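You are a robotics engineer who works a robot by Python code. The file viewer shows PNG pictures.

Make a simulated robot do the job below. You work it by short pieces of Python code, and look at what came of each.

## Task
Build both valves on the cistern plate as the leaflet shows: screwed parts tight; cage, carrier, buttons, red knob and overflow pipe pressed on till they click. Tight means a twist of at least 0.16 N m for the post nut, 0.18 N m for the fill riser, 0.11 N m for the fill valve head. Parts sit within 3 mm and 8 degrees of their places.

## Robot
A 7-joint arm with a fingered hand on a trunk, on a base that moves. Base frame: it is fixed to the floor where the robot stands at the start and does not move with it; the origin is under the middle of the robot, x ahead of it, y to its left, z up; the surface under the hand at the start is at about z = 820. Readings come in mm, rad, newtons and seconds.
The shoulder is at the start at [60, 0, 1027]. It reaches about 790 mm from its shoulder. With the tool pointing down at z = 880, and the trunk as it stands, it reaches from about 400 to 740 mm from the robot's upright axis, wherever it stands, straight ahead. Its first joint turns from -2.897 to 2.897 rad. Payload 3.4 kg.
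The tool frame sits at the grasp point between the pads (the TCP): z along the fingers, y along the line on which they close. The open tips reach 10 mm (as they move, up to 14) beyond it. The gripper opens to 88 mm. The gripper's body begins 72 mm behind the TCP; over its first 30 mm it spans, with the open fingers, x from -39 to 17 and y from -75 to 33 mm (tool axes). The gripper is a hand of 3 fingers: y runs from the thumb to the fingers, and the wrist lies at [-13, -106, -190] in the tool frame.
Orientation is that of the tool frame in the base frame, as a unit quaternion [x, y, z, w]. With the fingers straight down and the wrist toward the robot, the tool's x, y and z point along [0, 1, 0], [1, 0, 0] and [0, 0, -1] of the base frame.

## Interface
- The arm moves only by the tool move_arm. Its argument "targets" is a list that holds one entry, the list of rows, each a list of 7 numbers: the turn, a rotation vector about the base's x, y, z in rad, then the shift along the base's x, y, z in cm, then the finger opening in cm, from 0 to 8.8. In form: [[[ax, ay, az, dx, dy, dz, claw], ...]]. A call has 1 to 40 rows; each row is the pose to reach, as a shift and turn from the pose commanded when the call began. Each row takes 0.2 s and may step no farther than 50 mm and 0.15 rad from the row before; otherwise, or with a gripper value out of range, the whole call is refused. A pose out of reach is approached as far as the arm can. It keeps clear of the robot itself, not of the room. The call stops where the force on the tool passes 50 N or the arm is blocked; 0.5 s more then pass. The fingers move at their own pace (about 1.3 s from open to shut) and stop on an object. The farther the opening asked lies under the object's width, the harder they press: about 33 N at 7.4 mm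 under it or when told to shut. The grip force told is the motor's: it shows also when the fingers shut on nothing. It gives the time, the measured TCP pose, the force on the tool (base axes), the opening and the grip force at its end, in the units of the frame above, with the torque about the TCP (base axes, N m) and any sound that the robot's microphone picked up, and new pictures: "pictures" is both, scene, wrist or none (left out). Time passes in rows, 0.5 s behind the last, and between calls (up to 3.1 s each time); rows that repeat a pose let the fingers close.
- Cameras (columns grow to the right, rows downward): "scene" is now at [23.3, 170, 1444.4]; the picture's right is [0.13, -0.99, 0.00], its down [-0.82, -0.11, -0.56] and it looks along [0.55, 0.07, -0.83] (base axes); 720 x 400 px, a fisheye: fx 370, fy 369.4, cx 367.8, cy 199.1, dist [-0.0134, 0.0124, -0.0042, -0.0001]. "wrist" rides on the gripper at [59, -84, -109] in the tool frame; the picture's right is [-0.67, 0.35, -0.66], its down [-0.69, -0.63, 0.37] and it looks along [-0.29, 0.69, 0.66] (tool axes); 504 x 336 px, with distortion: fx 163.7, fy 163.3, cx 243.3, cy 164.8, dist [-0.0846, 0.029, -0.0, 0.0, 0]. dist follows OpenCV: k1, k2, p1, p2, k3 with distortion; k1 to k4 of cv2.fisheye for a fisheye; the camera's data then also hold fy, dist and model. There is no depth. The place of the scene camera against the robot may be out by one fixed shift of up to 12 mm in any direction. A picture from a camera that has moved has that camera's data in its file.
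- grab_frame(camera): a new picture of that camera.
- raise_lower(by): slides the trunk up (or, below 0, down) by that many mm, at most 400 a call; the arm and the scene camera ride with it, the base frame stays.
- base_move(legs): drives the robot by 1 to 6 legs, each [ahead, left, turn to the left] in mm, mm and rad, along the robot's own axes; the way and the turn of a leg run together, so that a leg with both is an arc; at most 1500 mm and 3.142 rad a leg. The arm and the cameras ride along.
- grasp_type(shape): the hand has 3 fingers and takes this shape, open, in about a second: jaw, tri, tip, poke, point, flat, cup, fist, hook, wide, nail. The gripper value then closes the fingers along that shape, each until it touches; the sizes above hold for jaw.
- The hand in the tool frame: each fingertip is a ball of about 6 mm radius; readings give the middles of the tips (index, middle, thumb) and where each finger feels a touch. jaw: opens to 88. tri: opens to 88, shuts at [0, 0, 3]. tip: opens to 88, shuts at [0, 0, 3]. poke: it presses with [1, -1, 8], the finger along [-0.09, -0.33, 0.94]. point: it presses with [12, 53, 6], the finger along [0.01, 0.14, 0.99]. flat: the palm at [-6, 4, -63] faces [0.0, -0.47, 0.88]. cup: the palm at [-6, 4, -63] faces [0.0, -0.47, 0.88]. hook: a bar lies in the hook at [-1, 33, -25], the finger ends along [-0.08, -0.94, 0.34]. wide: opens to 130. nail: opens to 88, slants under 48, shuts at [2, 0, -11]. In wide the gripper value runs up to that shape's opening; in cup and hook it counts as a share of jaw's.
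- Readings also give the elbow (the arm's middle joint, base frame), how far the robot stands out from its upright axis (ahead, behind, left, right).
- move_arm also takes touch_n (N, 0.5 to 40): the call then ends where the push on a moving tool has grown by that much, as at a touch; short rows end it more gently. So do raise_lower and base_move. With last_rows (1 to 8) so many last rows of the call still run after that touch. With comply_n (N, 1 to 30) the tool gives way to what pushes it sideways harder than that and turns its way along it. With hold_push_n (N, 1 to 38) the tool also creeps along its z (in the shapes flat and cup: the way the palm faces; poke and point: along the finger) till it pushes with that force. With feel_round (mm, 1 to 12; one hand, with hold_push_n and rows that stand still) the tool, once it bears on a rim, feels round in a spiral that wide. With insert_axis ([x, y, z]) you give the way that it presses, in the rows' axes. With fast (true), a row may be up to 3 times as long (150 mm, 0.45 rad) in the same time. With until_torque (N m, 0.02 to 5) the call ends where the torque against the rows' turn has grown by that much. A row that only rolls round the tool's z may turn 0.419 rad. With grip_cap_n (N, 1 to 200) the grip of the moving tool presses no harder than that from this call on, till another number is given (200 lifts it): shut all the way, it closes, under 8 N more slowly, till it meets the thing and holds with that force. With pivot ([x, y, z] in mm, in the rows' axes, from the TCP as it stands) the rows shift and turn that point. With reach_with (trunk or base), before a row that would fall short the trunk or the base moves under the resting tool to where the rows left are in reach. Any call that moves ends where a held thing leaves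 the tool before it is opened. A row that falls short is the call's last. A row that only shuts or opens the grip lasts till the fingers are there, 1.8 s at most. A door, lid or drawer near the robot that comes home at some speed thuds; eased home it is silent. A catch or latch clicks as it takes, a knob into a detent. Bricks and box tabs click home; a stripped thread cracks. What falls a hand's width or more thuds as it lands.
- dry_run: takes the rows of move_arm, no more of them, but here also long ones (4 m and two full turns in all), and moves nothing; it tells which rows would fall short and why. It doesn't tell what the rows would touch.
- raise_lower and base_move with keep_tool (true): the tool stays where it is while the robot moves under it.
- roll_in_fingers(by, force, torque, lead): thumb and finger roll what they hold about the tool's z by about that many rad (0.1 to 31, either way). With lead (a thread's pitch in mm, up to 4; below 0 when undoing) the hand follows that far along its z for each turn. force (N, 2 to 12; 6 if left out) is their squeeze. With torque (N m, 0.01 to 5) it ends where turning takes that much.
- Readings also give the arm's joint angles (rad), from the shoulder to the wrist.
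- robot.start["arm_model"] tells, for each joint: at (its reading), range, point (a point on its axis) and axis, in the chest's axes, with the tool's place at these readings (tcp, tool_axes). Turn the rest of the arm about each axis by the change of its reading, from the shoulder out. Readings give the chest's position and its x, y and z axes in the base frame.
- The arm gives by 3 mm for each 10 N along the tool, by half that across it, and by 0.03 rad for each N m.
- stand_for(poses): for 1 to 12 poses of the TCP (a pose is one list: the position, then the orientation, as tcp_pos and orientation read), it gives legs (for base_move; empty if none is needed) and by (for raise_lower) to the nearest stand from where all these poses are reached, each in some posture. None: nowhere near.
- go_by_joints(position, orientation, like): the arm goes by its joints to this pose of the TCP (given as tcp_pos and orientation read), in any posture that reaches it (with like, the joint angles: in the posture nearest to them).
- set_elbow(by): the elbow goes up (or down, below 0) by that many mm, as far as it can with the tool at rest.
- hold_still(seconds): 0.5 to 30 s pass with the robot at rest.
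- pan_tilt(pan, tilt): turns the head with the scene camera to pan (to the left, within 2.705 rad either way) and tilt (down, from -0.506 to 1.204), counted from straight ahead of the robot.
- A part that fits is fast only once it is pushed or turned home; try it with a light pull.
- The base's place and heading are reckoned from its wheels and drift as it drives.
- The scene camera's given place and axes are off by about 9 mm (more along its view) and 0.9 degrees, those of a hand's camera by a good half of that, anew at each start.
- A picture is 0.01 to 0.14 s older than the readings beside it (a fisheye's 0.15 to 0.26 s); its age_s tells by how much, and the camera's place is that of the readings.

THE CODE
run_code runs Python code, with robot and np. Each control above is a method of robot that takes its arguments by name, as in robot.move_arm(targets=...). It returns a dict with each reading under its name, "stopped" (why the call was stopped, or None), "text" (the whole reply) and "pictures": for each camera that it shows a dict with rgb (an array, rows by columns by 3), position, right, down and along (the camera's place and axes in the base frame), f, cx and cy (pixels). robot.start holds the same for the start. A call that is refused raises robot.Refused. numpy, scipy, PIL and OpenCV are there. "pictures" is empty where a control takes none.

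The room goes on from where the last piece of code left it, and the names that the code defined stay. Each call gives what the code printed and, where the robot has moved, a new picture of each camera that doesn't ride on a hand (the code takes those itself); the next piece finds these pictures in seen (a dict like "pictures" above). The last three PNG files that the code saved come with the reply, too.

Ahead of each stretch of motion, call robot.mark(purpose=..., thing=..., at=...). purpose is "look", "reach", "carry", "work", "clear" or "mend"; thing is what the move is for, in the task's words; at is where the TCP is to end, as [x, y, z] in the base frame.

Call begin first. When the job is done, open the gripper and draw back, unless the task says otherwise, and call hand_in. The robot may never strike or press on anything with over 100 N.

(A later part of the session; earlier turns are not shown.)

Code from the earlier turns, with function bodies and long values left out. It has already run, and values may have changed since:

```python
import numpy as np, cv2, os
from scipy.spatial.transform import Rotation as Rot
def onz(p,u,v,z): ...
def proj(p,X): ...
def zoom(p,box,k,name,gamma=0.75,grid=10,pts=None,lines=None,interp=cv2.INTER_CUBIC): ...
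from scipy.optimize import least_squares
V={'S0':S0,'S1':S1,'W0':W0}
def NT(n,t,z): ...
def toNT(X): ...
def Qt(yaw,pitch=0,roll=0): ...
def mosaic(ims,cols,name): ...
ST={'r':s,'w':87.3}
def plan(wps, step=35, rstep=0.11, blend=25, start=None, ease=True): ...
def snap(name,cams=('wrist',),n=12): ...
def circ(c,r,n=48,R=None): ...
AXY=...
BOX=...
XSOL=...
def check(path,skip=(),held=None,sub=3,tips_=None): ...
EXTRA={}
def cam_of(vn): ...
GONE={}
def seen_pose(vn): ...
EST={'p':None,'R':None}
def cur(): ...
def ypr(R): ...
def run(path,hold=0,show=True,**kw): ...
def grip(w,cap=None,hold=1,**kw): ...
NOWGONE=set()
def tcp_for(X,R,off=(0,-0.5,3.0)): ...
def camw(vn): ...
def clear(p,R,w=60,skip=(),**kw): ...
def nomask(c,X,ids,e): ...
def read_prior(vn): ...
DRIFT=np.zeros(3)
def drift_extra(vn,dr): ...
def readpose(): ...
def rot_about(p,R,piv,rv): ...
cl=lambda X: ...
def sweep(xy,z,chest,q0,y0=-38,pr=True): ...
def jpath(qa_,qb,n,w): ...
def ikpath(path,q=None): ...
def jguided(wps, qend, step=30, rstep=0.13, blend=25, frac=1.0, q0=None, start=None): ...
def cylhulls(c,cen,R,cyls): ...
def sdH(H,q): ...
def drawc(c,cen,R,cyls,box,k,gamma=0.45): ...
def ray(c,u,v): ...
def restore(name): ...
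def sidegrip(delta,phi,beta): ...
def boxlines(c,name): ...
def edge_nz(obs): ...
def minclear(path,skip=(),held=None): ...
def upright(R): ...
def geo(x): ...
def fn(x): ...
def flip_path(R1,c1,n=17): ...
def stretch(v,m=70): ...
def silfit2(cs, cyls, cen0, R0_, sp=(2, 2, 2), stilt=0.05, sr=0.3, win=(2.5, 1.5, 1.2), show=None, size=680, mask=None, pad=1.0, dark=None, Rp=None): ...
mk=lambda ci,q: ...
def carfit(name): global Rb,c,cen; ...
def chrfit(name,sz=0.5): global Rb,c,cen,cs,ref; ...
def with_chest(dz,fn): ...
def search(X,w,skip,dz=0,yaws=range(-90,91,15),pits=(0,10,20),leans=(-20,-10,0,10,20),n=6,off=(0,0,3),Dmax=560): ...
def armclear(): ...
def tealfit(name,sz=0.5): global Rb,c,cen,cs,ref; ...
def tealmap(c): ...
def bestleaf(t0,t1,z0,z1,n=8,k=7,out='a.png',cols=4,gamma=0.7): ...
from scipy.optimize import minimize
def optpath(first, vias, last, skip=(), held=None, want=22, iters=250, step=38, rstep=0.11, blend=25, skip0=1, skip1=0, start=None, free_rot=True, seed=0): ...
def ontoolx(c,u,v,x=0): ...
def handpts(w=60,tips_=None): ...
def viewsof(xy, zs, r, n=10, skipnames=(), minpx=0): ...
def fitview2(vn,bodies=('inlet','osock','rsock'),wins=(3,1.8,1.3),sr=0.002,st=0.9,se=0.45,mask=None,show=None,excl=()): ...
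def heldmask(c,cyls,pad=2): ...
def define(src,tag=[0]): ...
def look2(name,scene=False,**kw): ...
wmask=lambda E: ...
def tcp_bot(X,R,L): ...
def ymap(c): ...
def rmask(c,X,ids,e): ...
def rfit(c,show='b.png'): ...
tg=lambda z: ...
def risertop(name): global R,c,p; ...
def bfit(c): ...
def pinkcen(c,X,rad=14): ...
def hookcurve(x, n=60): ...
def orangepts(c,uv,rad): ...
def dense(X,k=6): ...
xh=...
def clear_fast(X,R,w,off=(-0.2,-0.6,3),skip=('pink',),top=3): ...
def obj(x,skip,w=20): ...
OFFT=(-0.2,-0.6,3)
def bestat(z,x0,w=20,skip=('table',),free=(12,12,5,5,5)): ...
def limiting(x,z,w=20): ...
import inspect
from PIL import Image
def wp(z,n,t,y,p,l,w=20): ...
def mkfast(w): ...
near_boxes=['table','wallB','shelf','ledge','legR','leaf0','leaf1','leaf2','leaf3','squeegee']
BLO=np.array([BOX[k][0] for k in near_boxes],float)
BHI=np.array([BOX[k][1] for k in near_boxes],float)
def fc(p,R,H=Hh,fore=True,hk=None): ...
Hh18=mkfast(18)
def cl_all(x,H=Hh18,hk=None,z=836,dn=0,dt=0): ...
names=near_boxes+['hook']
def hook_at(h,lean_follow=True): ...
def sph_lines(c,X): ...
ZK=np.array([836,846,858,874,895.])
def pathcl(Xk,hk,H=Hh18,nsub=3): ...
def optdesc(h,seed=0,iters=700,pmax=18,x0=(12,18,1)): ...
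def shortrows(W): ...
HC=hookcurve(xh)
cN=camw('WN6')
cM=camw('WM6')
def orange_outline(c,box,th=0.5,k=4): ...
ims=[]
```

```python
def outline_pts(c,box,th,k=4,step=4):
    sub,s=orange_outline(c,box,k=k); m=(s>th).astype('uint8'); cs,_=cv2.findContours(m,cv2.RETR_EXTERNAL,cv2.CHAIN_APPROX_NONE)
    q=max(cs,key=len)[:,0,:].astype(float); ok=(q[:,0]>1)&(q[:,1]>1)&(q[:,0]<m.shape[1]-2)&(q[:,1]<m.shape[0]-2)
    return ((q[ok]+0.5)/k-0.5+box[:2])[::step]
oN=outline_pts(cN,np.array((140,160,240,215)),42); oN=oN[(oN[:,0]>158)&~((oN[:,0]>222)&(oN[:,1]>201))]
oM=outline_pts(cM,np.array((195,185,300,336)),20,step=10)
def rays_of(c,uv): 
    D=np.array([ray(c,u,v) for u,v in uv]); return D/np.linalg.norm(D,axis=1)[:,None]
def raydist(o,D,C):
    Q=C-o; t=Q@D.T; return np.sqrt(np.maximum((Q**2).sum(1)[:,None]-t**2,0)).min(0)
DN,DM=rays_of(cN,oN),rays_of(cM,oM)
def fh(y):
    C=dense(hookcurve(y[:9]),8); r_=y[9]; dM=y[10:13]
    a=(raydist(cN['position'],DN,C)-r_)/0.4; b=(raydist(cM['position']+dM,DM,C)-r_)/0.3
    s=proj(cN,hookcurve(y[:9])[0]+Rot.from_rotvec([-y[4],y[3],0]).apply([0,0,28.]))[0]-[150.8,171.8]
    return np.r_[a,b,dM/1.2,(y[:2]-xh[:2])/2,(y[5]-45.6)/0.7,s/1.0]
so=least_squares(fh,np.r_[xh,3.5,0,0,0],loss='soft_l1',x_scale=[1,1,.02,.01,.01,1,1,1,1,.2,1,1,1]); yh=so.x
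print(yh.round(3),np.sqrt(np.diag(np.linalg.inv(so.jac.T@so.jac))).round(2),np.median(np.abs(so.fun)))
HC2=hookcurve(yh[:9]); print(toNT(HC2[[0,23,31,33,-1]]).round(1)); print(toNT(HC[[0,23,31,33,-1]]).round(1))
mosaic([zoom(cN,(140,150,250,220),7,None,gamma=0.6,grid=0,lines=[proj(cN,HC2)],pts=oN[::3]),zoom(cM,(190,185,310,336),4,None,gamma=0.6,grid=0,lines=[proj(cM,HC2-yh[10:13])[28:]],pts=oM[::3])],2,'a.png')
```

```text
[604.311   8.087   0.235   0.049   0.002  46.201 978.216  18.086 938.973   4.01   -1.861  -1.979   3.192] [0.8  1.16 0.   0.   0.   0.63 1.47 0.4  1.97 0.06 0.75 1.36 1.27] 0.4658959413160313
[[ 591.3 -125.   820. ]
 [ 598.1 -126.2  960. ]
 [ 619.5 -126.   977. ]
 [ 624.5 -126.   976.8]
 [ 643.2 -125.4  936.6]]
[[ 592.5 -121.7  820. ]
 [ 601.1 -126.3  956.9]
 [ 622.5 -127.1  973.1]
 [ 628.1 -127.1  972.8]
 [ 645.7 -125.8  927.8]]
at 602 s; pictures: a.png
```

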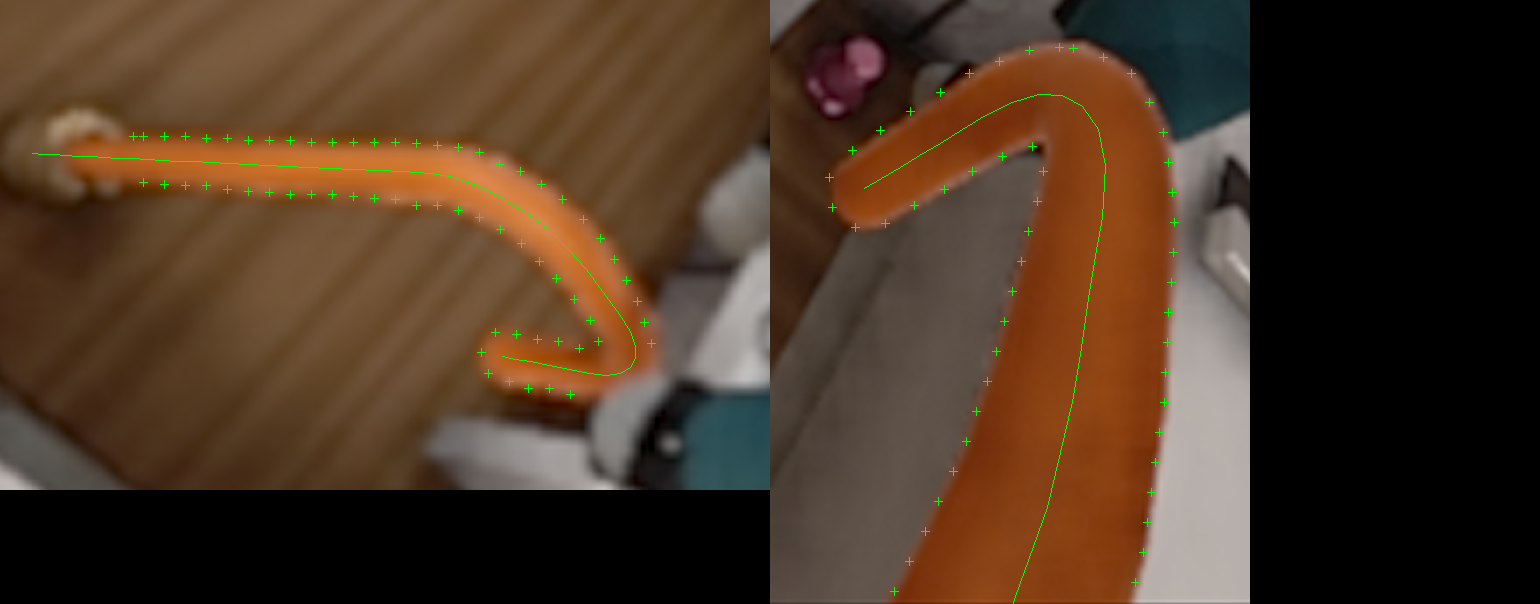

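```python
xh_old=xh.copy(); xh=yh[:9].copy(); xh[6]=977.2; xh[8]=937
HC=hookcurve(xh); XSOL['hook2']=np.c_[HC,np.full(len(HC),5.)]; HK=np.c_[toNT(HC),np.full(len(HC),4.5)]
AXY['hsock']=xh[:2]+[0.7,0.5]; B0=toNT(np.r_[AXY['hsock'],820.])
for pmax in (5,15,20,25):
    best=None
    for x0 in [(-80,pmax,60),(-70,pmax,50),(-60,pmax,40),(-85,pmax,70),(-50,pmax,20),(-75,pmax,75),(20,pmax,5),(35,pmax,10)]:
        def f(x): 
            c=cl_all([x[0],min(x[1],pmax),x[2]]); return -np.sort(c)[0]-0.05*np.sort(c)[1:3].mean()+0.1*max(x[1]-pmax,0)
        so=minimize(f,x0,method='Nelder-Mead',options=dict(maxfev=200,initial_simplex=np.array(x0)+np.vstack([np.zeros(3),np.diag([5,-3,5])])))
        x=so.x.copy(); x[1]=min(x[1],pmax); c=cl_all(x); o=np.argsort(c)[:4]
        if c.min()>0.5: print(pmax,x.round(0),[(names[i],round(float(c[i]),1)) for i in o])
for h in (-90,-110,-130):
    b,X_,m=optdesc(h,iters=600,x0=(19,14,3)); print(h,round(b,1),m.round(1),X_.round(0).tolist())
```

```text
15 [15. 15.  0.] [('wallB', 3.0), ('legR', 3.0), ('hook', 3.0), ('table', 6.9)]
20 [-65.  20.  38.] [('legR', 0.7), ('hook', 0.7), ('ledge', 1.7), ('shelf', 2.5)]
20 [ 9. 19.  3.] [('hook', 4.4), ('wallB', 4.4), ('shelf', 4.5), ('table', 6.0)]
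25 [-70.  25.  50.] [('legR', 0.6), ('hook', 0.6), ('shelf', 3.8), ('table', 4.3)]
25 [-47.  25.  19.] [('legR', 3.3), ('ledge', 3.3), ('hook', 3.8), ('table', 4.5)]
25 [-48.  25.  20.] [('legR', 3.3), ('hook', 3.4), ('ledge', 3.6), ('table', 4.5)]
25 [-47.  25.  19.] [('legR', 3.4), ('hook', 3.4), ('ledge', 3.4), ('table', 4.5)]
25 [ 9. 19.  3.] [('wallB', 4.4), ('shelf', 4.4), ('hook', 4.4), ('table', 5.9)]
-90 7.0 [ 1.   3.4  5.9  8.3  8.7  9.1  9.5  9.5  9.5  9.6 10.7 11.9 13.1] [[736.0, -132.0, 20.0, 11.0, 4.0], [724.0, -138.0, 14.0, 5.0, 4.0], [723.0, -138.0, 12.0, 7.0, 5.0], [724.0, -142.0, 16.0, 7.0, 2.0], [722.0, -143.0, 15.0, 10.0, 2.0]]
-110 5.7 [ 2.1  3.3  4.5  5.8  6.9  7.7  7.9  9.1 10.9 12.  12.7 13.4 14.1] [[736.0, -132.0, 20.0, 12.0, 2.0], [729.0, -132.0, 14.0, 11.0, 5.0], [725.0, -135.0, 12.0, 11.0, 5.0], [722.0, -137.0, 10.0, 10.0, 5.0], [720.0, -143.0, 13.0, 8.0, 4.0]]
-130 5.6 [ 2.5  3.4  4.2  5.   6.2  7.2  8.   8.6  9.9 10.5 11.5 12.4 11.9] [[736.0, -132.0, 19.0, 13.0, 1.0], [733.0, -132.0, 14.0, 15.0, 4.0], [727.0, -133.0, 11.0, 13.0, 6.0], [723.0, -137.0, 9.0, 10.0, 8.0], [722.0, -138.0, 17.0, 11.0, 8.0]]
at 602 s; pictures: none, as the robot has not moved
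```

```python
for h in (-120,-130,-140,-150,-160,-170,-180,-195):
    hk=hook_at(h); best=None
    for x0 in [(12,18,2),(18,15,1),(6,19,3)]:
        def f(x):
            c=cl_all(x,hk=hk); c[0]+=2; return -np.sort(c)[0]-0.08*np.minimum(np.sort(c)[1:5],15).mean()+0.25*max(x[1]-17,0)
        so=minimize(f,x0,method='Nelder-Mead',options=dict(maxfev=150,initial_simplex=np.array(x0)+np.vstack([np.zeros(3),np.diag([5,3,4])])))
        if best is None or so.fun<best.fun: best=so
    x=best.x; c=cl_all(x,hk=hk); o=np.argsort(c)[:4]
    R=Qt(*x); X=toNT(tcp_for(NT(735.7,-132.5,836),R,OFFT)+R.apply(Hh18[:,:3])); d=np.linalg.norm(X[:,None]-hk[None,:,:3],axis=2)-Hh18[:,3:4]-4.5; i,j=np.unravel_index(d.argmin(),d.shape)
    print(h,x.round(0),[(names[i_],round(float(c[i_]),1)) for i_ in o],Hh18[i].round(0),hk[j,:3].round(0),d.min().round(1))
A0=HC[32].copy(); A0[2]=975.6; Bx=np.r_[AXY['hsock'],820.]; print(toNT(A0))
for psi0 in (90,100):
  for pit in (-8,0,8,15):
    R0_=Qt(psi0,pit,-18); p0=tcp_for(A0,R0_,OFFT); angs=np.arange(10,171,10)
    W=[(p0,R0_,20)]+[(*rot_about(p0,R0_,Bx,[0,0,-np.radians(a)]),20) for a in angs]
    s,t=shortrows(W); print(psi0,pit,s,t[t.find('('):][:70])
```

```text
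-120 [19. 13.  1.] [('wallB', 2.5), ('legR', 2.5), ('hook', 2.5), ('squeegee', 4.8)] [ -13. -106. -190.   48.] [ 570. -161.  973.] 2.5
-130 [18. 14.  1.] [('wallB', 2.9), ('hook', 2.9), ('legR', 2.9), ('squeegee', 5.1)] [  65.  -91. -116.   18.] [ 588. -127.  929.] 2.9
-140 [17. 15.  1.] [('wallB', 3.5), ('hook', 3.5), ('legR', 3.5), ('squeegee', 5.3)] [ -13. -106. -190.   48.] [ 562. -149.  975.] 3.5
-150 [15. 17.  1.] [('wallB', 4.1), ('hook', 4.1), ('legR', 4.1), ('squeegee', 5.9)] [ -13. -106. -190.   48.] [ 561. -141.  976.] 4.1
-160 [14. 18.  1.] [('wallB', 4.8), ('hook', 4.8), ('legR', 4.8), ('shelf', 5.8)] [  65.  -91. -116.   18.] [ 588. -125.  923.] 4.8
-170 [12. 19.  1.] [('legR', 5.2), ('wallB', 5.2), ('shelf', 5.2), ('table', 5.8)] [  65.  -91. -116.   18.] [ 588. -124.  917.] 5.9
-180 [12. 20.  1.] [('wallB', 5.2), ('shelf', 5.2), ('legR', 5.2), ('table', 5.8)] [  65.  -91. -116.   18.] [ 588. -123.  917.] 7.1
-195 [11. 20.  1.] [('wallB', 5.2), ('legR', 5.2), ('shelf', 5.2), ('table', 5.8)] [  65.  -91. -116.   18.] [ 589. -123.  917.] 6.3
[ 621.94684864 -126.0049556   975.6       ]
90 -8 [15, 16, 17, 18] (row 15: joint 2, 7 at its end (1 is at the shoulder); short by 4.0 mm
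90 0 [15, 16, 17, 18] (row 15: joint 2, 7 at its end (1 is at the shoulder); short by 5.0 mm
90 8 [15, 16, 17, 18] (row 15: joint 2, 7 at its end (1 is at the shoulder); short by 5.0 mm
90 15 [1] (row 1: joint 1, 2, 6 at its end (1 is at the shoulder); short by 3.0 
100 -8 [16, 17, 18] (row 16: joint 2, 7 at its end (1 is at the shoulder); short by 4.0 mm
100 0 [16, 17, 18] (row 16: joint 2, 7 at its end (1 is at the shoulder); short by 4.0 mm
100 8 [1, 2, 16, 17, 18] (row 1: joint 1, 2, 6 at its end (1 is at the shoulder); short by 5.0 
100 15 [1, 2] (row 1: joint 1 at its end (1 is at the shoulder); short by 9.0 mm and
at 602 s; pictures: scene
```

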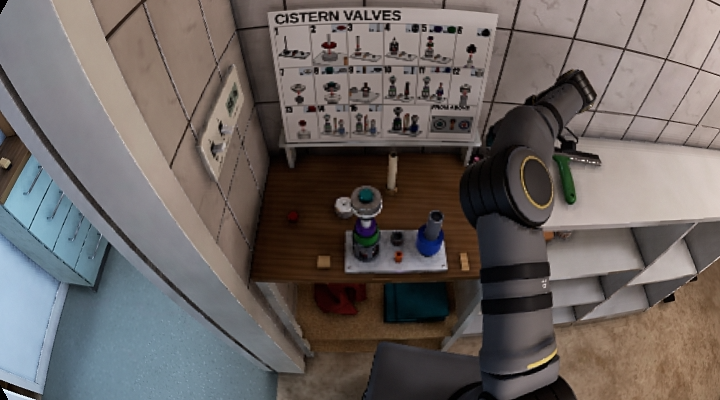

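```python
EST['p'],EST['R']=seen_pose('WN6')
Rg=Qt(99,-3,-18); pg=tcp_for(A0,Rg,OFFT); print(pg,cur()[0])
pa=plan([(pg,Rg,22)],step=12,rstep=0.08,ease=False)
print(check(pa))
r=run(pa)
c=look2('O6',bodies=('riser2',),excl=('inlet_i','ovf_i','inlet_o','osock_i','osock_o'))
p,R=cur(); tp=np.array(ST['r']['fingertips']); T=p+R.apply(tp)
print('pinch mid',toNT((T[0]+T[2])/2).round(1),'A0',toNT(A0))
zoom(c,(150,130,290,240),8,'a.png',gamma=0.6,grid=10,lines=[proj(c,HC)]+sph_lines(c,np.c_[T[[0,2]],[6,6]]),pts=proj(c,np.array([A0,(T[0]+T[2])/2])))
```

```text
[633.1187019   14.0898144  978.35613911] [634.500829    12.30002885 997.1013668 ]
rows 3 D 519 537 [('hook2', (4.8, 2)), ('leaf0', (51.4, 0)), ('leaf1', (52.4, 0)), ('leaf2', (55.9, 0)), ('leaf3', (57.2, 0))] | every row is in reach
(4.8, True)
t 603.1 stop: None | tcp [634.41542556  16.20187517 977.9       ] ypr [ 98.83   3.02 -18.29] F [0.3, 0.4, -0.4] T [0.01, 0.02, -0.02] w 22.0 g 0.0
   > joints allow a turn about the tool's z of: [4.538, -0.175]
   q [2.84, -1.19, 2.042, 0.983, -1.574, -1.749, 0.541] chest z 1111.7 tips [[-0.7, 16.2, 2.7], [-6.2, -2.8, -38.6], [0.5, -17.9, 1.8]]
   read-est [ 1.3  2.1 -0.5] [ 0.0015 -0.0049 -0.0027]
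  WO6 n 83 mad 0.2 rot [-0.0005 -0.002  -0.0004] tr [-0.9 -0.7 -0.4] [0.55 0.65 0.66]
  seen [632.9  15.4 977.5] [ 98.86   3.18 -18.38] seen-read [-1.5 -0.8 -0.4]
  seen-est [-0.22  1.27 -0.84] [-0.0004 -0.0072 -0.002 ]
pinch mid [ 621.7 -125.   975.5] A0 [ 621.94684864 -126.0049556   975.6       ]
at 603 s; pictures: scene, a.png
```

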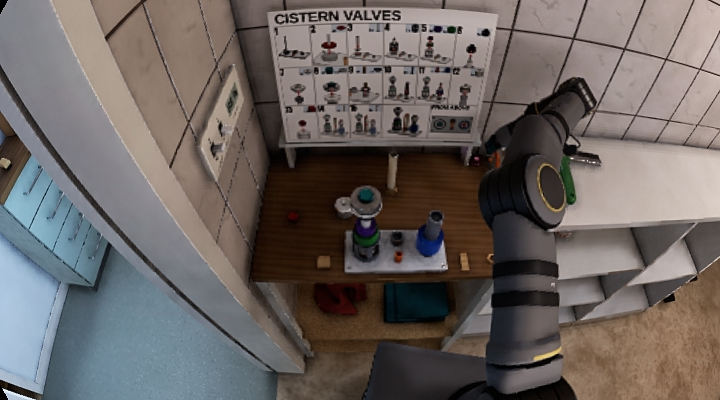

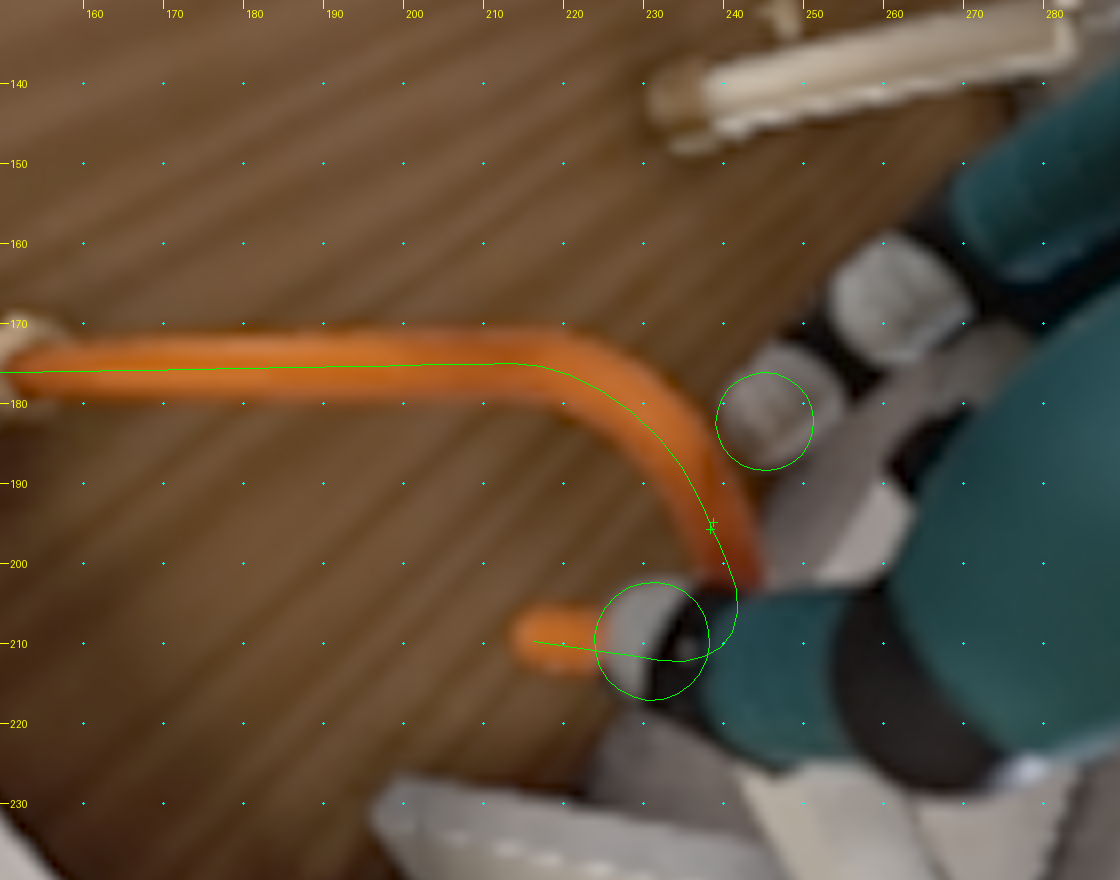

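```python
r=grip(0,cap=2.5,hold=1)
c=look2('P6',bodies=('riser2',),excl=('inlet_i','ovf_i','inlet_o','osock_i','osock_o'))
p,R=cur(); tp=np.array(ST['r']['fingertips']); T=p+R.apply(tp)
print('pinch mid',toNT((T[0]+T[2])/2).round(1),'gap',np.linalg.norm(T[0]-T[2])-12)
zoom(c,(140,130,290,240),8,'a.png',gamma=0.6,grid=10,lines=[proj(c,HC)]+sph_lines(c,np.c_[T[[0,2]],[6,6]]))
```

```text
t 604.5 stop: None | tcp [633.91542556  16.70187517 978.3       ] ypr [ 98.83   3.02 -18.29] F [-1.2, -0.2, 1.5] T [-0.04, 0.02, -0.04] w 0.0 g 2.3
   > mean force: [-0.14, 0.01, 0.57]
   > touch: [[1.6, 1.0, 4.4], -, [-0.3, -7.2, 3.9]]
   > joints allow a turn about the tool's z of: [4.538, -0.175]
   q [2.838, -1.19, 2.042, 0.984, -1.574, -1.751, 0.541] chest z 1111.7 tips [[0.3, 4.6, 4.2], [-7.0, -3.7, -42.0], [0.0, -12.0, 3.2]]
   read-est [1.  1.3 0.8] [ 0.0019  0.0023 -0.0007]
  WP6 n 82 mad 0.19 rot [-0.0009 -0.0017 -0.0007] tr [-0.7 -1.1 -0.3] [0.55 0.66 0.67]
  seen [632.6  15.5 977.9] [ 98.85   3.16 -18.36] seen-read [-1.4 -1.2 -0.4]
  seen-est [-0.34  0.12  0.41] [ 0.      0.0004 -0.0003]
pinch mid [ 622.1 -127.7  974.6] gap 4.6327989226106965
at 605 s; pictures: scene, a.png
```

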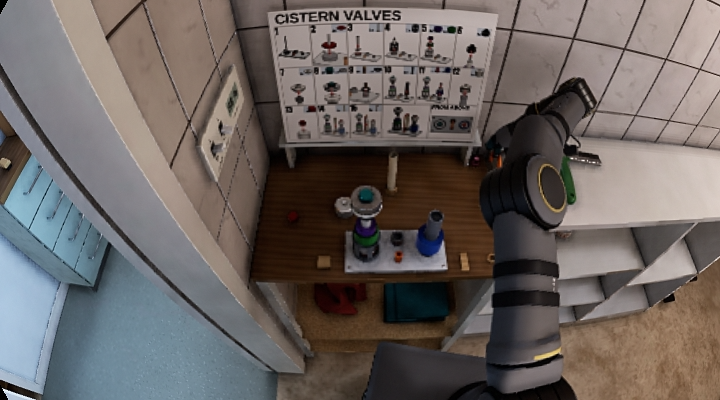

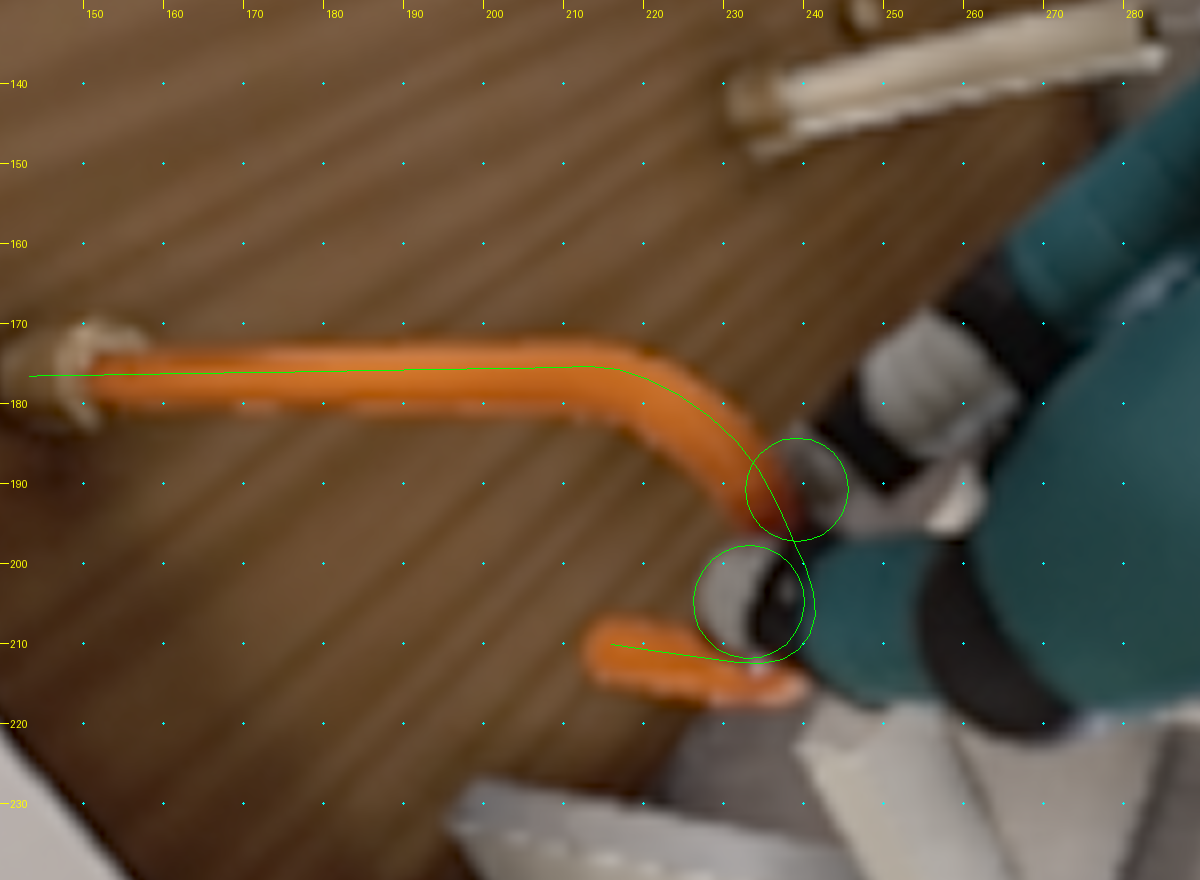

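```python
p0,R0_=cur(); Bx=np.r_[AXY['hsock'],820.]
for tot in (146,144,142,140,136):
    wts=np.r_[0.5,0.8,np.ones(20),0.8,0.5,0.3]; angs=np.cumsum(wts)/wts.sum()*tot
    pa=[(*rot_about(p0,R0_,Bx,[0,0,-np.radians(a)]),0) for a in angs]
    s,t=shortrows(pa); print(tot,s)
    if not s: break
cl,ok=check(pa,skip=('hook2','hsock'))
if ok and cl>10:
    robot.mark(purpose='work',thing='orange refill hook (turn it aside in its stand)',at=[float(v) for v in pa[-1][0].round()])
    r=run(pa,touch_n=7)
    snap('Q6',('wrist','scene')); GONE['WQ6']=set(NOWGONE); GONE['SQ6']=set(NOWGONE); V['WQ6']['est']=cur()
    c=cam_of('WQ6'); HT=Bx+Rot.from_euler('z',-np.radians(tot)).apply(HC-Bx)
    zoom(c,(0,0,504,336),2.5,'a.png',gamma=0.6,grid=0,lines=[proj(c,HT)])
```

```text
146 [24, 25]
144 [25]
142 []
rows 25 D 408 534 [('leaf1', (51.2, 4)), ('leaf0', (53.0, 4)), ('leaf2', (55.7, 4)), ('ledge', (56.5, 0)), ('leaf3', (57.3, 5))] | every row is in reach
t 610.0 stop: None | tcp [589.01542556 -13.49812483 979.3       ] ypr [-41.55   2.83 -18.13] F [2.5, 0.7, 0.4] T [-0.03, 0.04, -0.01] w 0.0 g 2.6
   > touch: [[1.6, 1.6, 4.7], -, [1.6, -5.7, 5.0]]
   > joints allow a turn about the tool's z of: [0.0, -2.094]
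   q [2.049, -1.449, 1.496, 1.663, -1.941, -1.011, 3.011] chest z 1111.4 tips [[2.0, 5.7, 3.7], [-7.2, -2.8, -44.5], [1.0, -9.9, 2.9]]
   read-est [1.5 0.3 1.4] [ 0.0006 -0.007   0.0278]
at 610 s; pictures: scene, a.png
```

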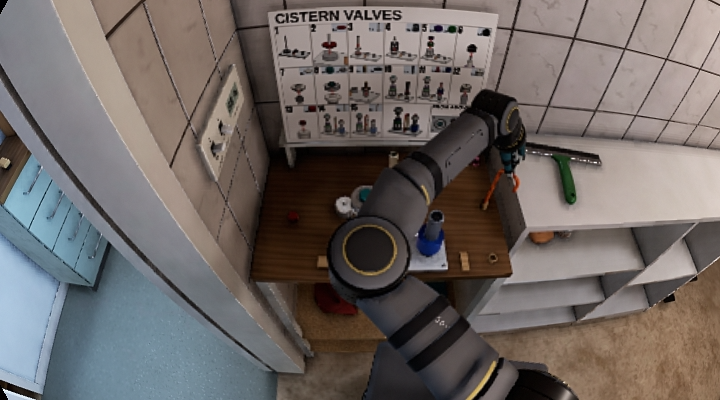

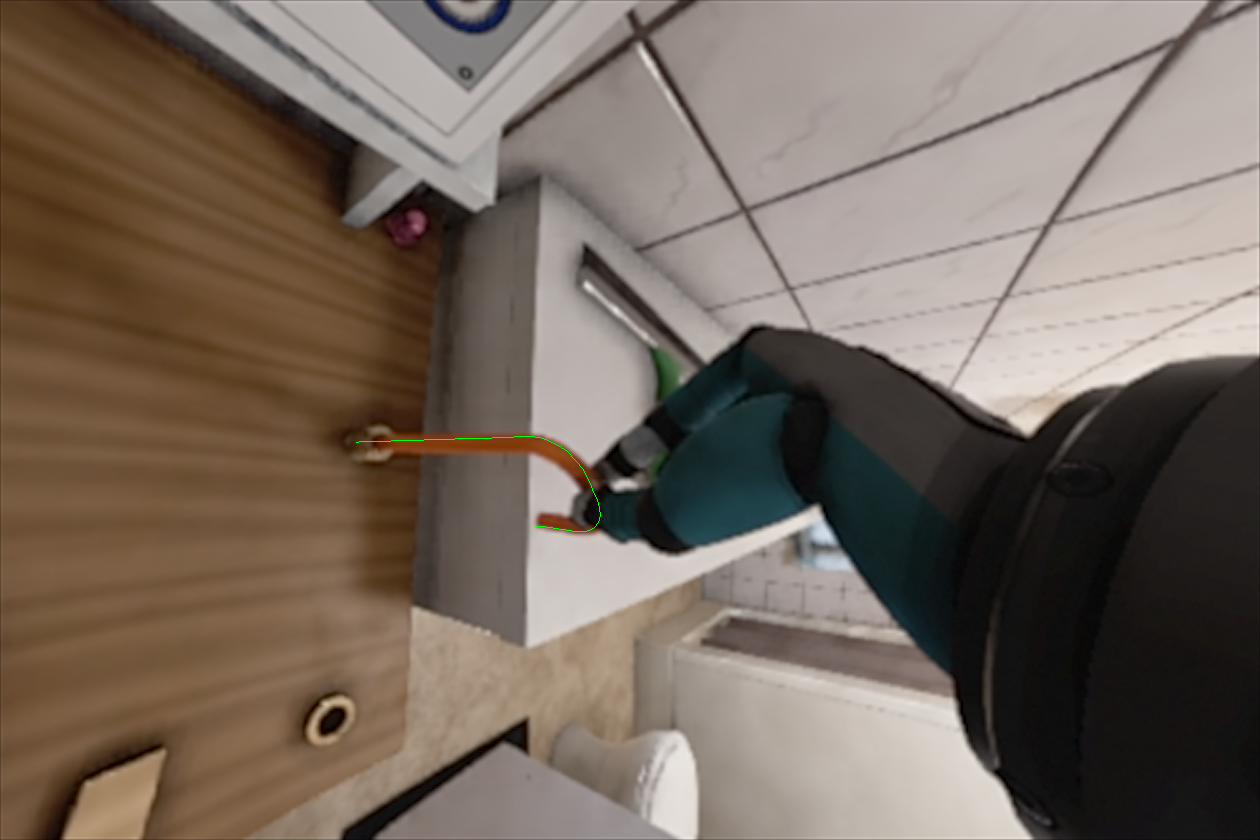

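```python
EST['p'],EST['R']=readpose(); EST['p']=EST['p']+[-1.0,-0.8,-0.3]
p,R=cur()
XSOL['hook2']=np.c_[HT,np.full(len(HT),5.)]
R2=Rot.from_euler('z',np.radians(8))*R
pa=[(p,R,22),(p+[0,0,9],R,22),(p+[2,1,22],Rot.from_euler('z',np.radians(3))*R,22),(p+[6,2,32],R2,20)]
robot.mark(purpose='clear',thing='orange refill hook',at=[float(v) for v in pa[-1][0].round()])
print(check(pa))
r=run(pa)
snap('R6',('wrist','scene')); GONE['WR6']=set(NOWGONE); GONE['SR6']=set(NOWGONE); V['WR6']['est']=cur()
c=cam_of('WR6'); cs=cam_of('SR6')
mosaic([zoom(c,(110,60,290,260),4,None,gamma=0.6,grid=20,lines=[proj(c,HT)]),zoom(cs,(460,140,540,220),10,None,gamma=0.6,grid=20,lines=[proj(cs,HT)])],2,'a.png')
```

```text
rows 4 D 435 438 [('hook2', (-4.5, 0)), ('squeegee', (64.7, 0)), ('shelf', (69.0, 0)), ('leaf3', (74.9, 3)), ('leaf2', (77.3, 3))] | every row is in reach
(-4.5, True)
t 612.4 stop: None | tcp [ 594.61542556  -11.19812483 1009.5       ] ypr [-33.74   2.98 -17.93] F [0.8, -0.2, 0.1] T [-0.03, -0.02, -0.01] w 18.4 g 0.1
   > joints allow a turn about the tool's z of: [0.0, -1.92]
   q [2.042, -1.264, 1.546, 1.667, -2.039, -0.922, 2.878] chest z 1112.5 tips [[-0.5, 16.1, 3.2], [-6.8, -2.6, -40.0], [1.0, -17.0, 2.9]]
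   read-est [ 0.6  1.1 -1.5] [ 0.004   0.0011 -0.0035]
at 612 s; pictures: scene, a.png
```

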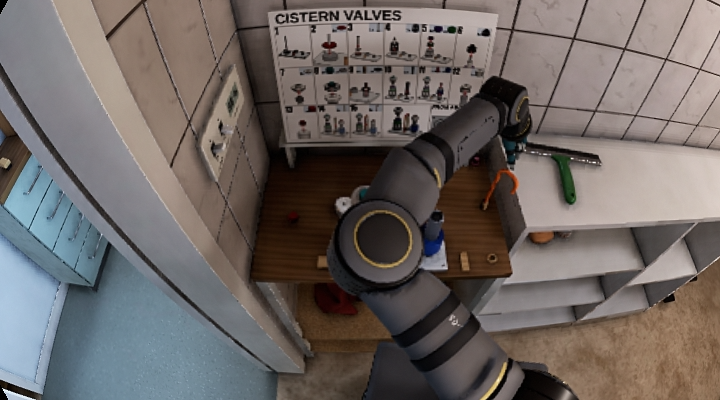

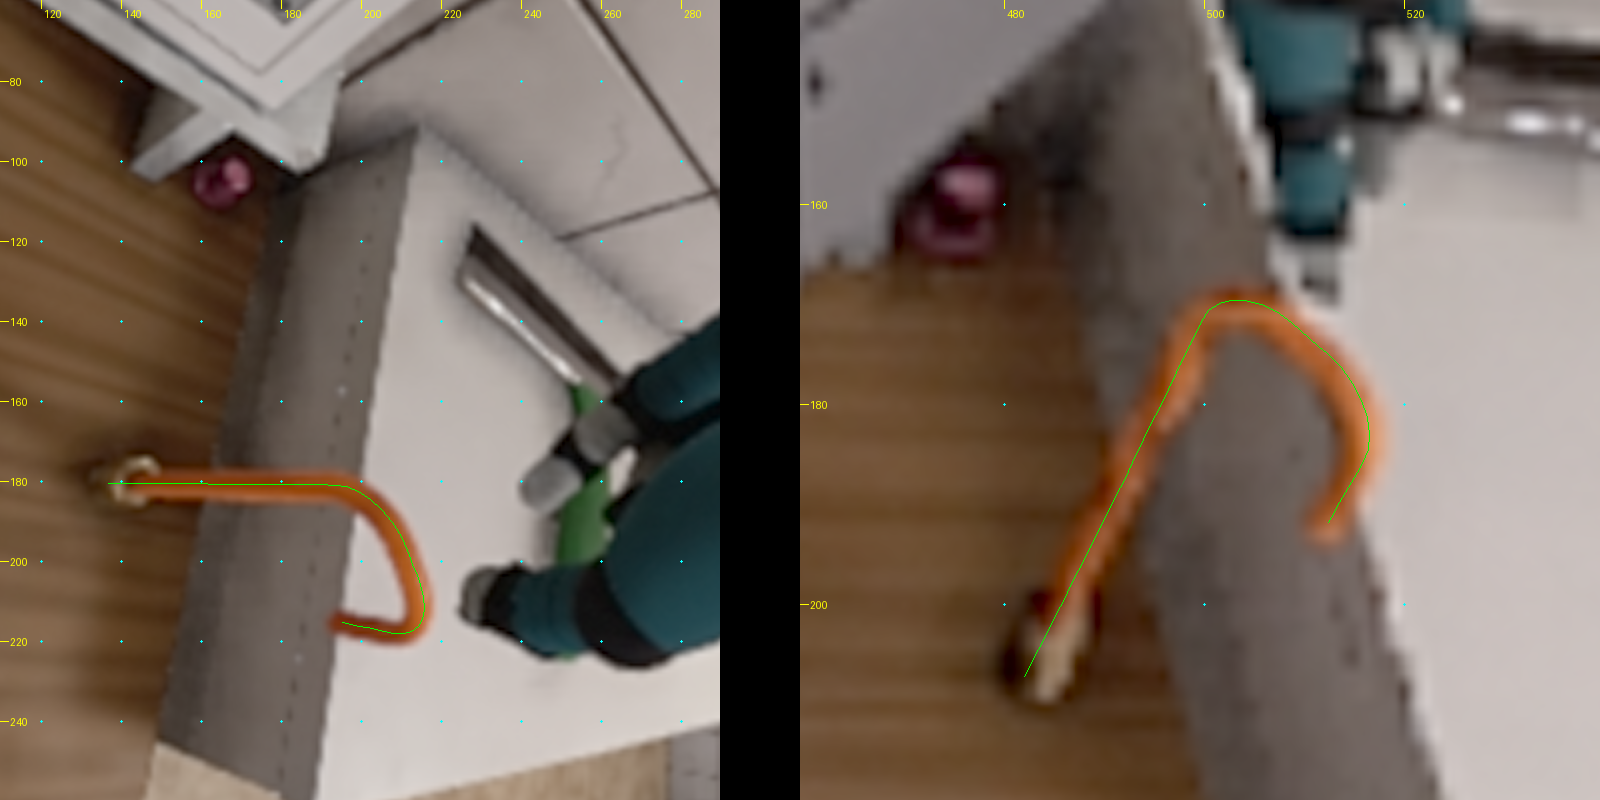

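```python
print(ST['r']['clock'],cur()[0],ST['w'])
HK=np.c_[toNT(HT),np.full(len(HT),4.5)]
ims=[]
for vn in ['WM6','WN6','WO6','WQ6','WR6']:
    c=camw(vn); cen=proj(c,np.r_[AXY['pink'],830.])[0]; d=np.linalg.norm(np.r_[AXY['pink'],830.]-c['position']); s=163*30/d
    Ls=[proj(c,circ([*AXY['pink'],z],r_,24)) for z,r_ in ((819.5,10.2),(823.5,10.2),(840.5,6))]
    ims.append(zoom(c,(cen[0]-s,cen[1]-s,cen[0]+s,cen[1]+s),200/s,None,gamma=0.55,grid=0,lines=Ls)); print(vn,round(d))
mosaic(ims,3,'a.png')
```

```text
612.4 [ 594.01542556  -12.29812483 1011.        ] 20
WM6 215
WN6 340
WO6 315
WQ6 311
WR6 339
at 612 s; pictures: a.png
```

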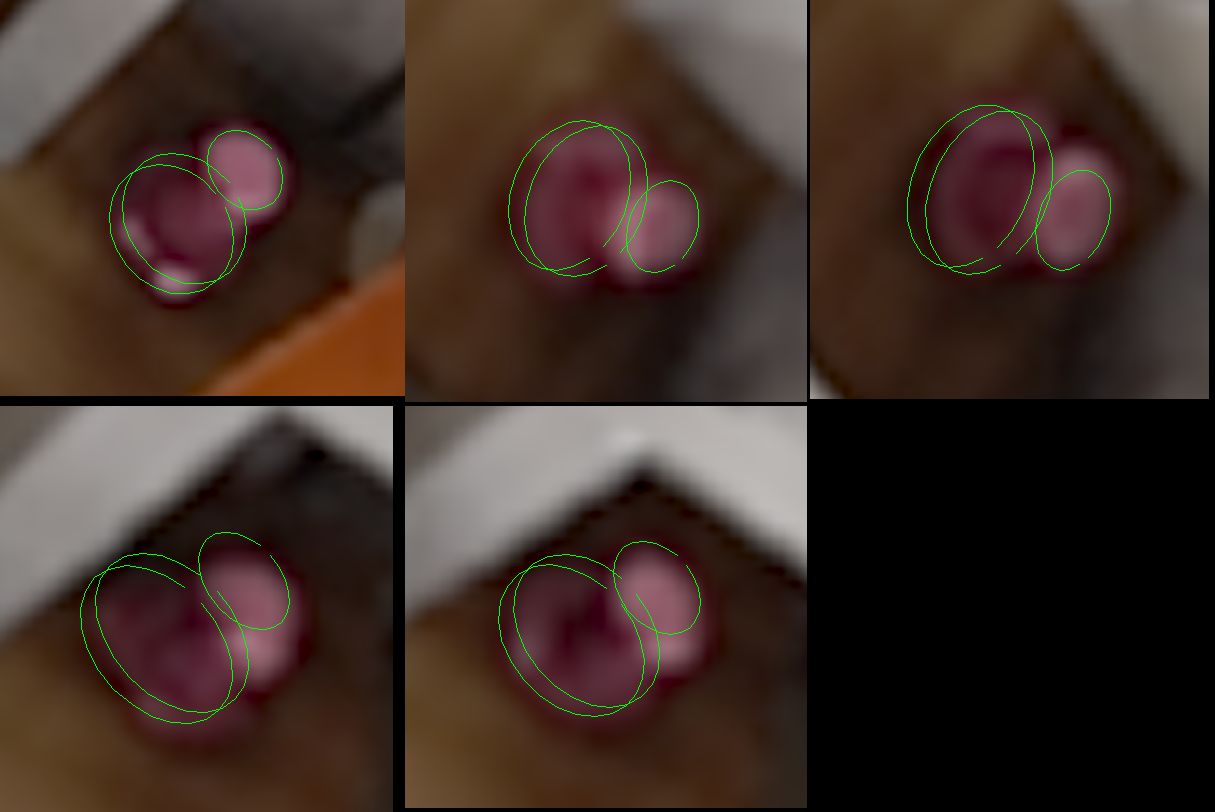

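```python
def optdesc2(hk,X0,seed=0,iters=900,pmax=17):
    rng=np.random.default_rng(seed); X=np.array(X0,float)
    def cost(X):
        zs,C=pathcl(X,hk); m=C.min(1); want=np.interp(zs,[836,860,895],[6,9,14]); d=np.maximum(want-m,0)
        return d.max()+d.mean()+0.03*np.abs(np.diff(X,axis=0)).sum()+0.3*max(X[0,3]-pmax,0),m
    b,m=cost(X)
    for i in range(iters):
        Y=X+rng.normal(size=X.shape)*np.array([2.5,2,3,2,2])*(rng.random(X.shape)<0.25)*(1-0.85*i/iters)
        if rng.random()<0.3: Y=X+np.cumsum(Y-X,axis=0)*0.6
        Y[0,:2]=X[0,:2]; c,mm=cost(Y)
        if c<b: b,X,m=c,Y,mm
    return b,X,m
X0=[[735.7,-132.5,16,16,1],[733,-134,14,16,2],[729,-137,11,15,2],[725,-140,8,15,3],[722,-142,7,15,3]]
b,XD,m=optdesc2(HK,X0); print(round(b,1),m.round(1),XD.round(1).tolist())
zs,C=pathcl(XD,HK)
for z,cc in zip(zs[::2],C[::2]): o=np.argsort(cc)[:3]; print(round(z),[(names[1+i],round(float(cc[i]),1)) for i in o])
```

```text
3.9 [ 3.8  4.4  5.1  5.7  6.9  8.   9.1  9.5 10.2 10.9 12.1 13.7 14.8] [[735.7, -132.5, 16.1, 16.3, 1.0], [733.0, -133.6, 14.0, 15.7, 2.0], [727.8, -136.8, 11.1, 14.1, 2.2], [725.3, -138.6, 8.1, 15.0, 2.4], [722.5, -142.1, 8.1, 15.2, 2.5]]
836 [('wallB', 3.8), ('hook', 4.0), ('legR', 4.1)]
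843 [('wallB', 5.1), ('hook', 5.2), ('legR', 5.6)]
850 [('wallB', 6.9), ('hook', 6.9), ('legR', 7.2)]
858 [('legR', 9.1), ('hook', 9.2), ('wallB', 9.3)]
869 [('ledge', 10.2), ('legR', 10.7), ('wallB', 11.0)]
881 [('ledge', 12.1), ('wallB', 12.9), ('hook', 13.4)]
895 [('wallB', 14.8), ('ledge', 15.3), ('hook', 16.6)]
at 612 s; pictures: none, as the robot has not moved
```

```python
def kw_(i,w=19): 
    x=XD[i]; R=Qt(*x[2:]); return (tcp_for(NT(x[0],x[1],ZK[i]),R,OFFT),R,w)
last=[kw_(4),kw_(3),kw_(2)]
pa=optpath([],[(NT(640,-145,1010),(-18,6,-10),19),(NT(695,-143,975),(2,12,0),19),(NT(718,-143,925),(8,15,3),19)],last,want=18,iters=200,step=30,blend=12,skip0=0,skip1=2,skip=('pink',))
print(check(pa,skip=('pink',)))
for p,R,w in pa[-6:]: print(toNT(p).round(0),ypr(R),clear(p,R,w,skip=('pink',),top=3)[0])
print(shortrows(pa+[kw_(1),kw_(0)]))
```

```text
vias [[679.0, 9.0, 1011.0, -18.0, 7.0, -9.0], [694.0, 18.0, 973.0, 7.0, 13.0, 0.0], [730.0, 14.0, 907.0, 7.0, 13.0, 2.0]] min clear 17.2 len 403
rows 14 D 436 524 [('hook2', (7.7, 13)), ('legR', (8.6, 13)), ('wallB', (9.2, 13)), ('ledge', (9.6, 13)), ('shelf', (17.4, 13))] | every row is in reach
(7.7, True)
[ 685. -136.  964.] [  6.62 -12.89   0.2 ] [('ledge', 21.8), ('leaf2', 23.9), ('leaf1', 25.8)]
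[ 698. -141.  940.] [  6.94 -12.97   0.8 ] [('ledge', 19.6), ('legR', 23.5), ('leaf1', 29.2)]
[ 711. -145.  915.] [  7.25 -13.1    1.41] [('ledge', 19.2), ('legR', 20.9), ('wallB', 24.6)]
[ 723. -141.  891.] [  8.08 -14.96   2.39] [('hook2', 13.1), ('ledge', 13.9), ('wallB', 14.1)]
[ 726. -138.  871.] [  9.38 -14.63   2.31] [('hook2', 9.5), ('ledge', 10.0), ('legR', 10.0)]
[ 728. -137.  861.] [ 11.08 -14.13   2.16] [('hook2', 7.7), ('legR', 8.6), ('wallB', 9.2)]
([], 'every row is in reach')
at 612 s; pictures: scene
```

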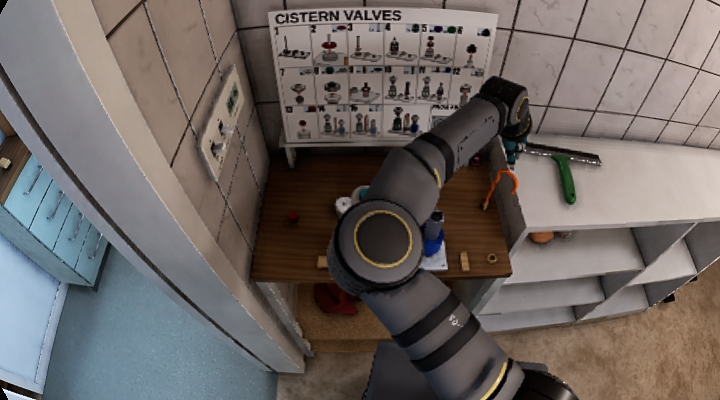

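```python
tail=plan([kw_(4),kw_(3),kw_(2)],step=11,rstep=0.06,blend=6,ease=False,start=pa[-4][:2])
pb=pa[:-3]+tail
cl,ok=check(pb,skip=('pink',))
assert ok and cl>6
robot.mark(purpose='reach',thing='pink plunger',at=[float(v) for v in kw_(0)[0].round()])
r=run(pb)
snap('S6',('wrist','scene')); GONE['WS6']=set(NOWGONE); GONE['SS6']=set(NOWGONE); V['WS6']['est']=cur()
EXTRA['WS6']=read_prior('WS6')+drift_extra('WS6',DRIFT)
c=camw('WS6'); p,R=c['pose']; print(p,cur()[0],readpose()[0])
tp=np.array(ST['r']['fingertips']); T=p+R.apply(tp)
Ls=[proj(c,circ([*AXY['pink'],z],r_,24)) for z,r_ in ((819.5,10.2),(823.5,10.2),(840.5,6))]+boxlines(c,'legR')
zoom(c,(150,120,310,250),8,'a.png',gamma=0.5,grid=10,lines=Ls)
```

```text
rows 17 D 436 524 [('hook2', (7.7, 16)), ('legR', (8.6, 16)), ('wallB', (9.2, 16)), ('ledge', (9.6, 16)), ('shelf', (17.4, 16))] | every row is in reach
t 616.3 stop: None | tcp [740.91542556  26.50187517 860.2       ] ypr [ 10.75 -13.91   2.27] F [0.4, 0.4, -0.1] T [0.0, -0.01, 0.0] w 17.5 g 0.0
   > joints allow a turn about the tool's z of: [0.698, -0.175]
   q [2.772, -1.374, 2.232, 1.103, -1.04, -0.845, 1.562] chest z 1112.3 tips [[-0.5, 16.1, 3.2], [-6.8, -2.6, -40.0], [1.0, -17.0, 2.9]]
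   read-est [ 1.  -0.1 -0.9] [ 0.0002  0.0043 -0.0053]
[740.47391201  26.51973733 860.31613736] [739.90700996  26.61656409 861.06095687] [740.91542556  26.50187517 860.2       ]
at 616 s; pictures: scene, a.png
```

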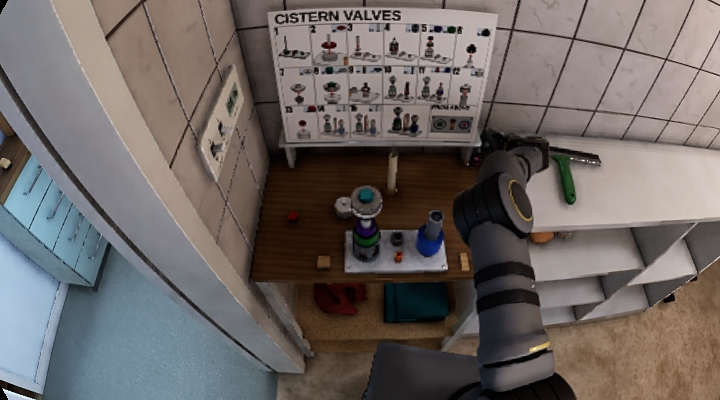

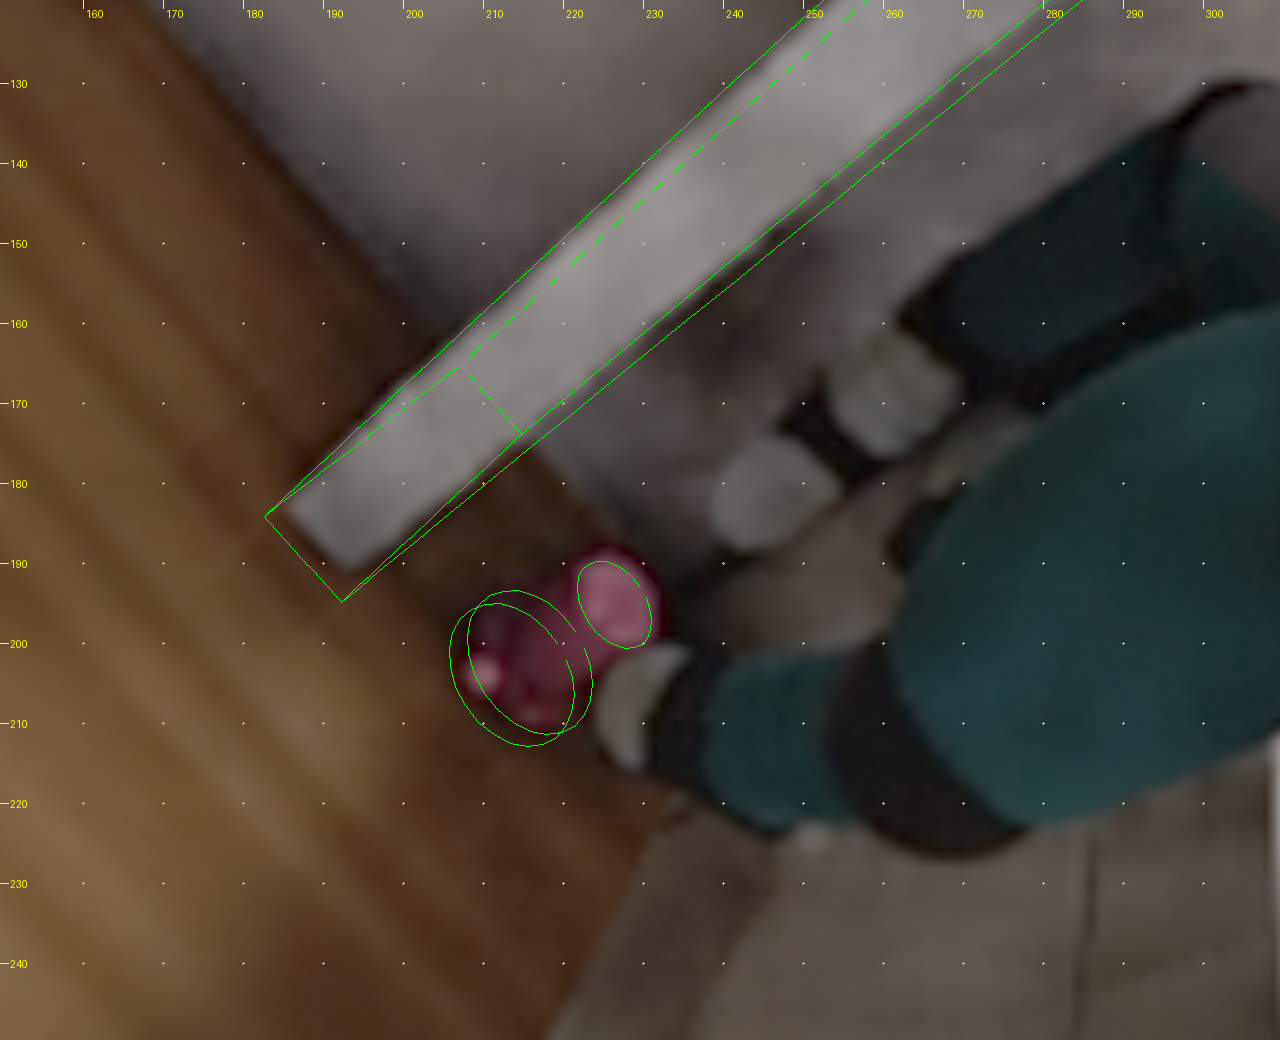

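```python
print('top',toNT(onz(c,226.3,194.4,840.5)).round(1),'flange',toNT(onz(c,215.2,202.2,822)).round(1))
print('wall foot',[toNT(onz(c,u,v,819.5)).round(1) for u,v in ((170,122),(185,139.5),(203,160),(217.5,176),(226,186))])
print('leg foot',[toNT(onz(c,u,v,819.5)).round(1) for u,v in ((185.3,183.3),(193.3,191.3))])
BOX['wallB']=([768.5,-900,0],[900,500,2000]); BLO[near_boxes.index('wallB')][0]=768.5
for x in [(16,16,1),(15,14,2),(14,13,3),(13,12,4),(16,12,3),(12,14,3)]:
    cc=cl_all(x,hk=HK,dn=0.5,dt=0.2,H=mkfast(21)); o=np.argsort(cc)[:4]; print(x,[(names[i],round(float(cc[i]),1)) for i in o])
```

```text
top [ 736.2 -131.9  840.5] flange [ 736.2 -132.1  822. ]
wall foot [array([771.6, -27.2, 819.5]), array([771.2, -54.9, 819.5]), array([771.3, -87.8, 819.5]), array([ 771.8, -114.3,  819.5]), array([ 771.3, -130.6,  819.5])]
leg foot [array([725.7, -96.9, 819.5]), array([ 726.4, -108.1,  819.5])]
(16, 16, 1) [('hook', 3.4), ('legR', 3.8), ('squeegee', 5.2), ('wallB', 5.3)]
(15, 14, 2) [('wallB', 3.7), ('legR', 4.3), ('squeegee', 6.5), ('table', 6.8)]
(14, 13, 3) [('wallB', 2.8), ('legR', 5.0), ('shelf', 6.8), ('squeegee', 6.9)]
(13, 12, 4) [('wallB', 1.9), ('legR', 5.8), ('shelf', 6.3), ('squeegee', 7.2)]
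(16, 12, 3) [('wallB', 2.5), ('legR', 4.1), ('squeegee', 5.8), ('shelf', 7.1)]
(12, 14, 3) [('wallB', 3.1), ('hook', 3.1), ('legR', 5.6), ('shelf', 6.6)]
at 616 s; pictures: none, as the robot has not moved
```

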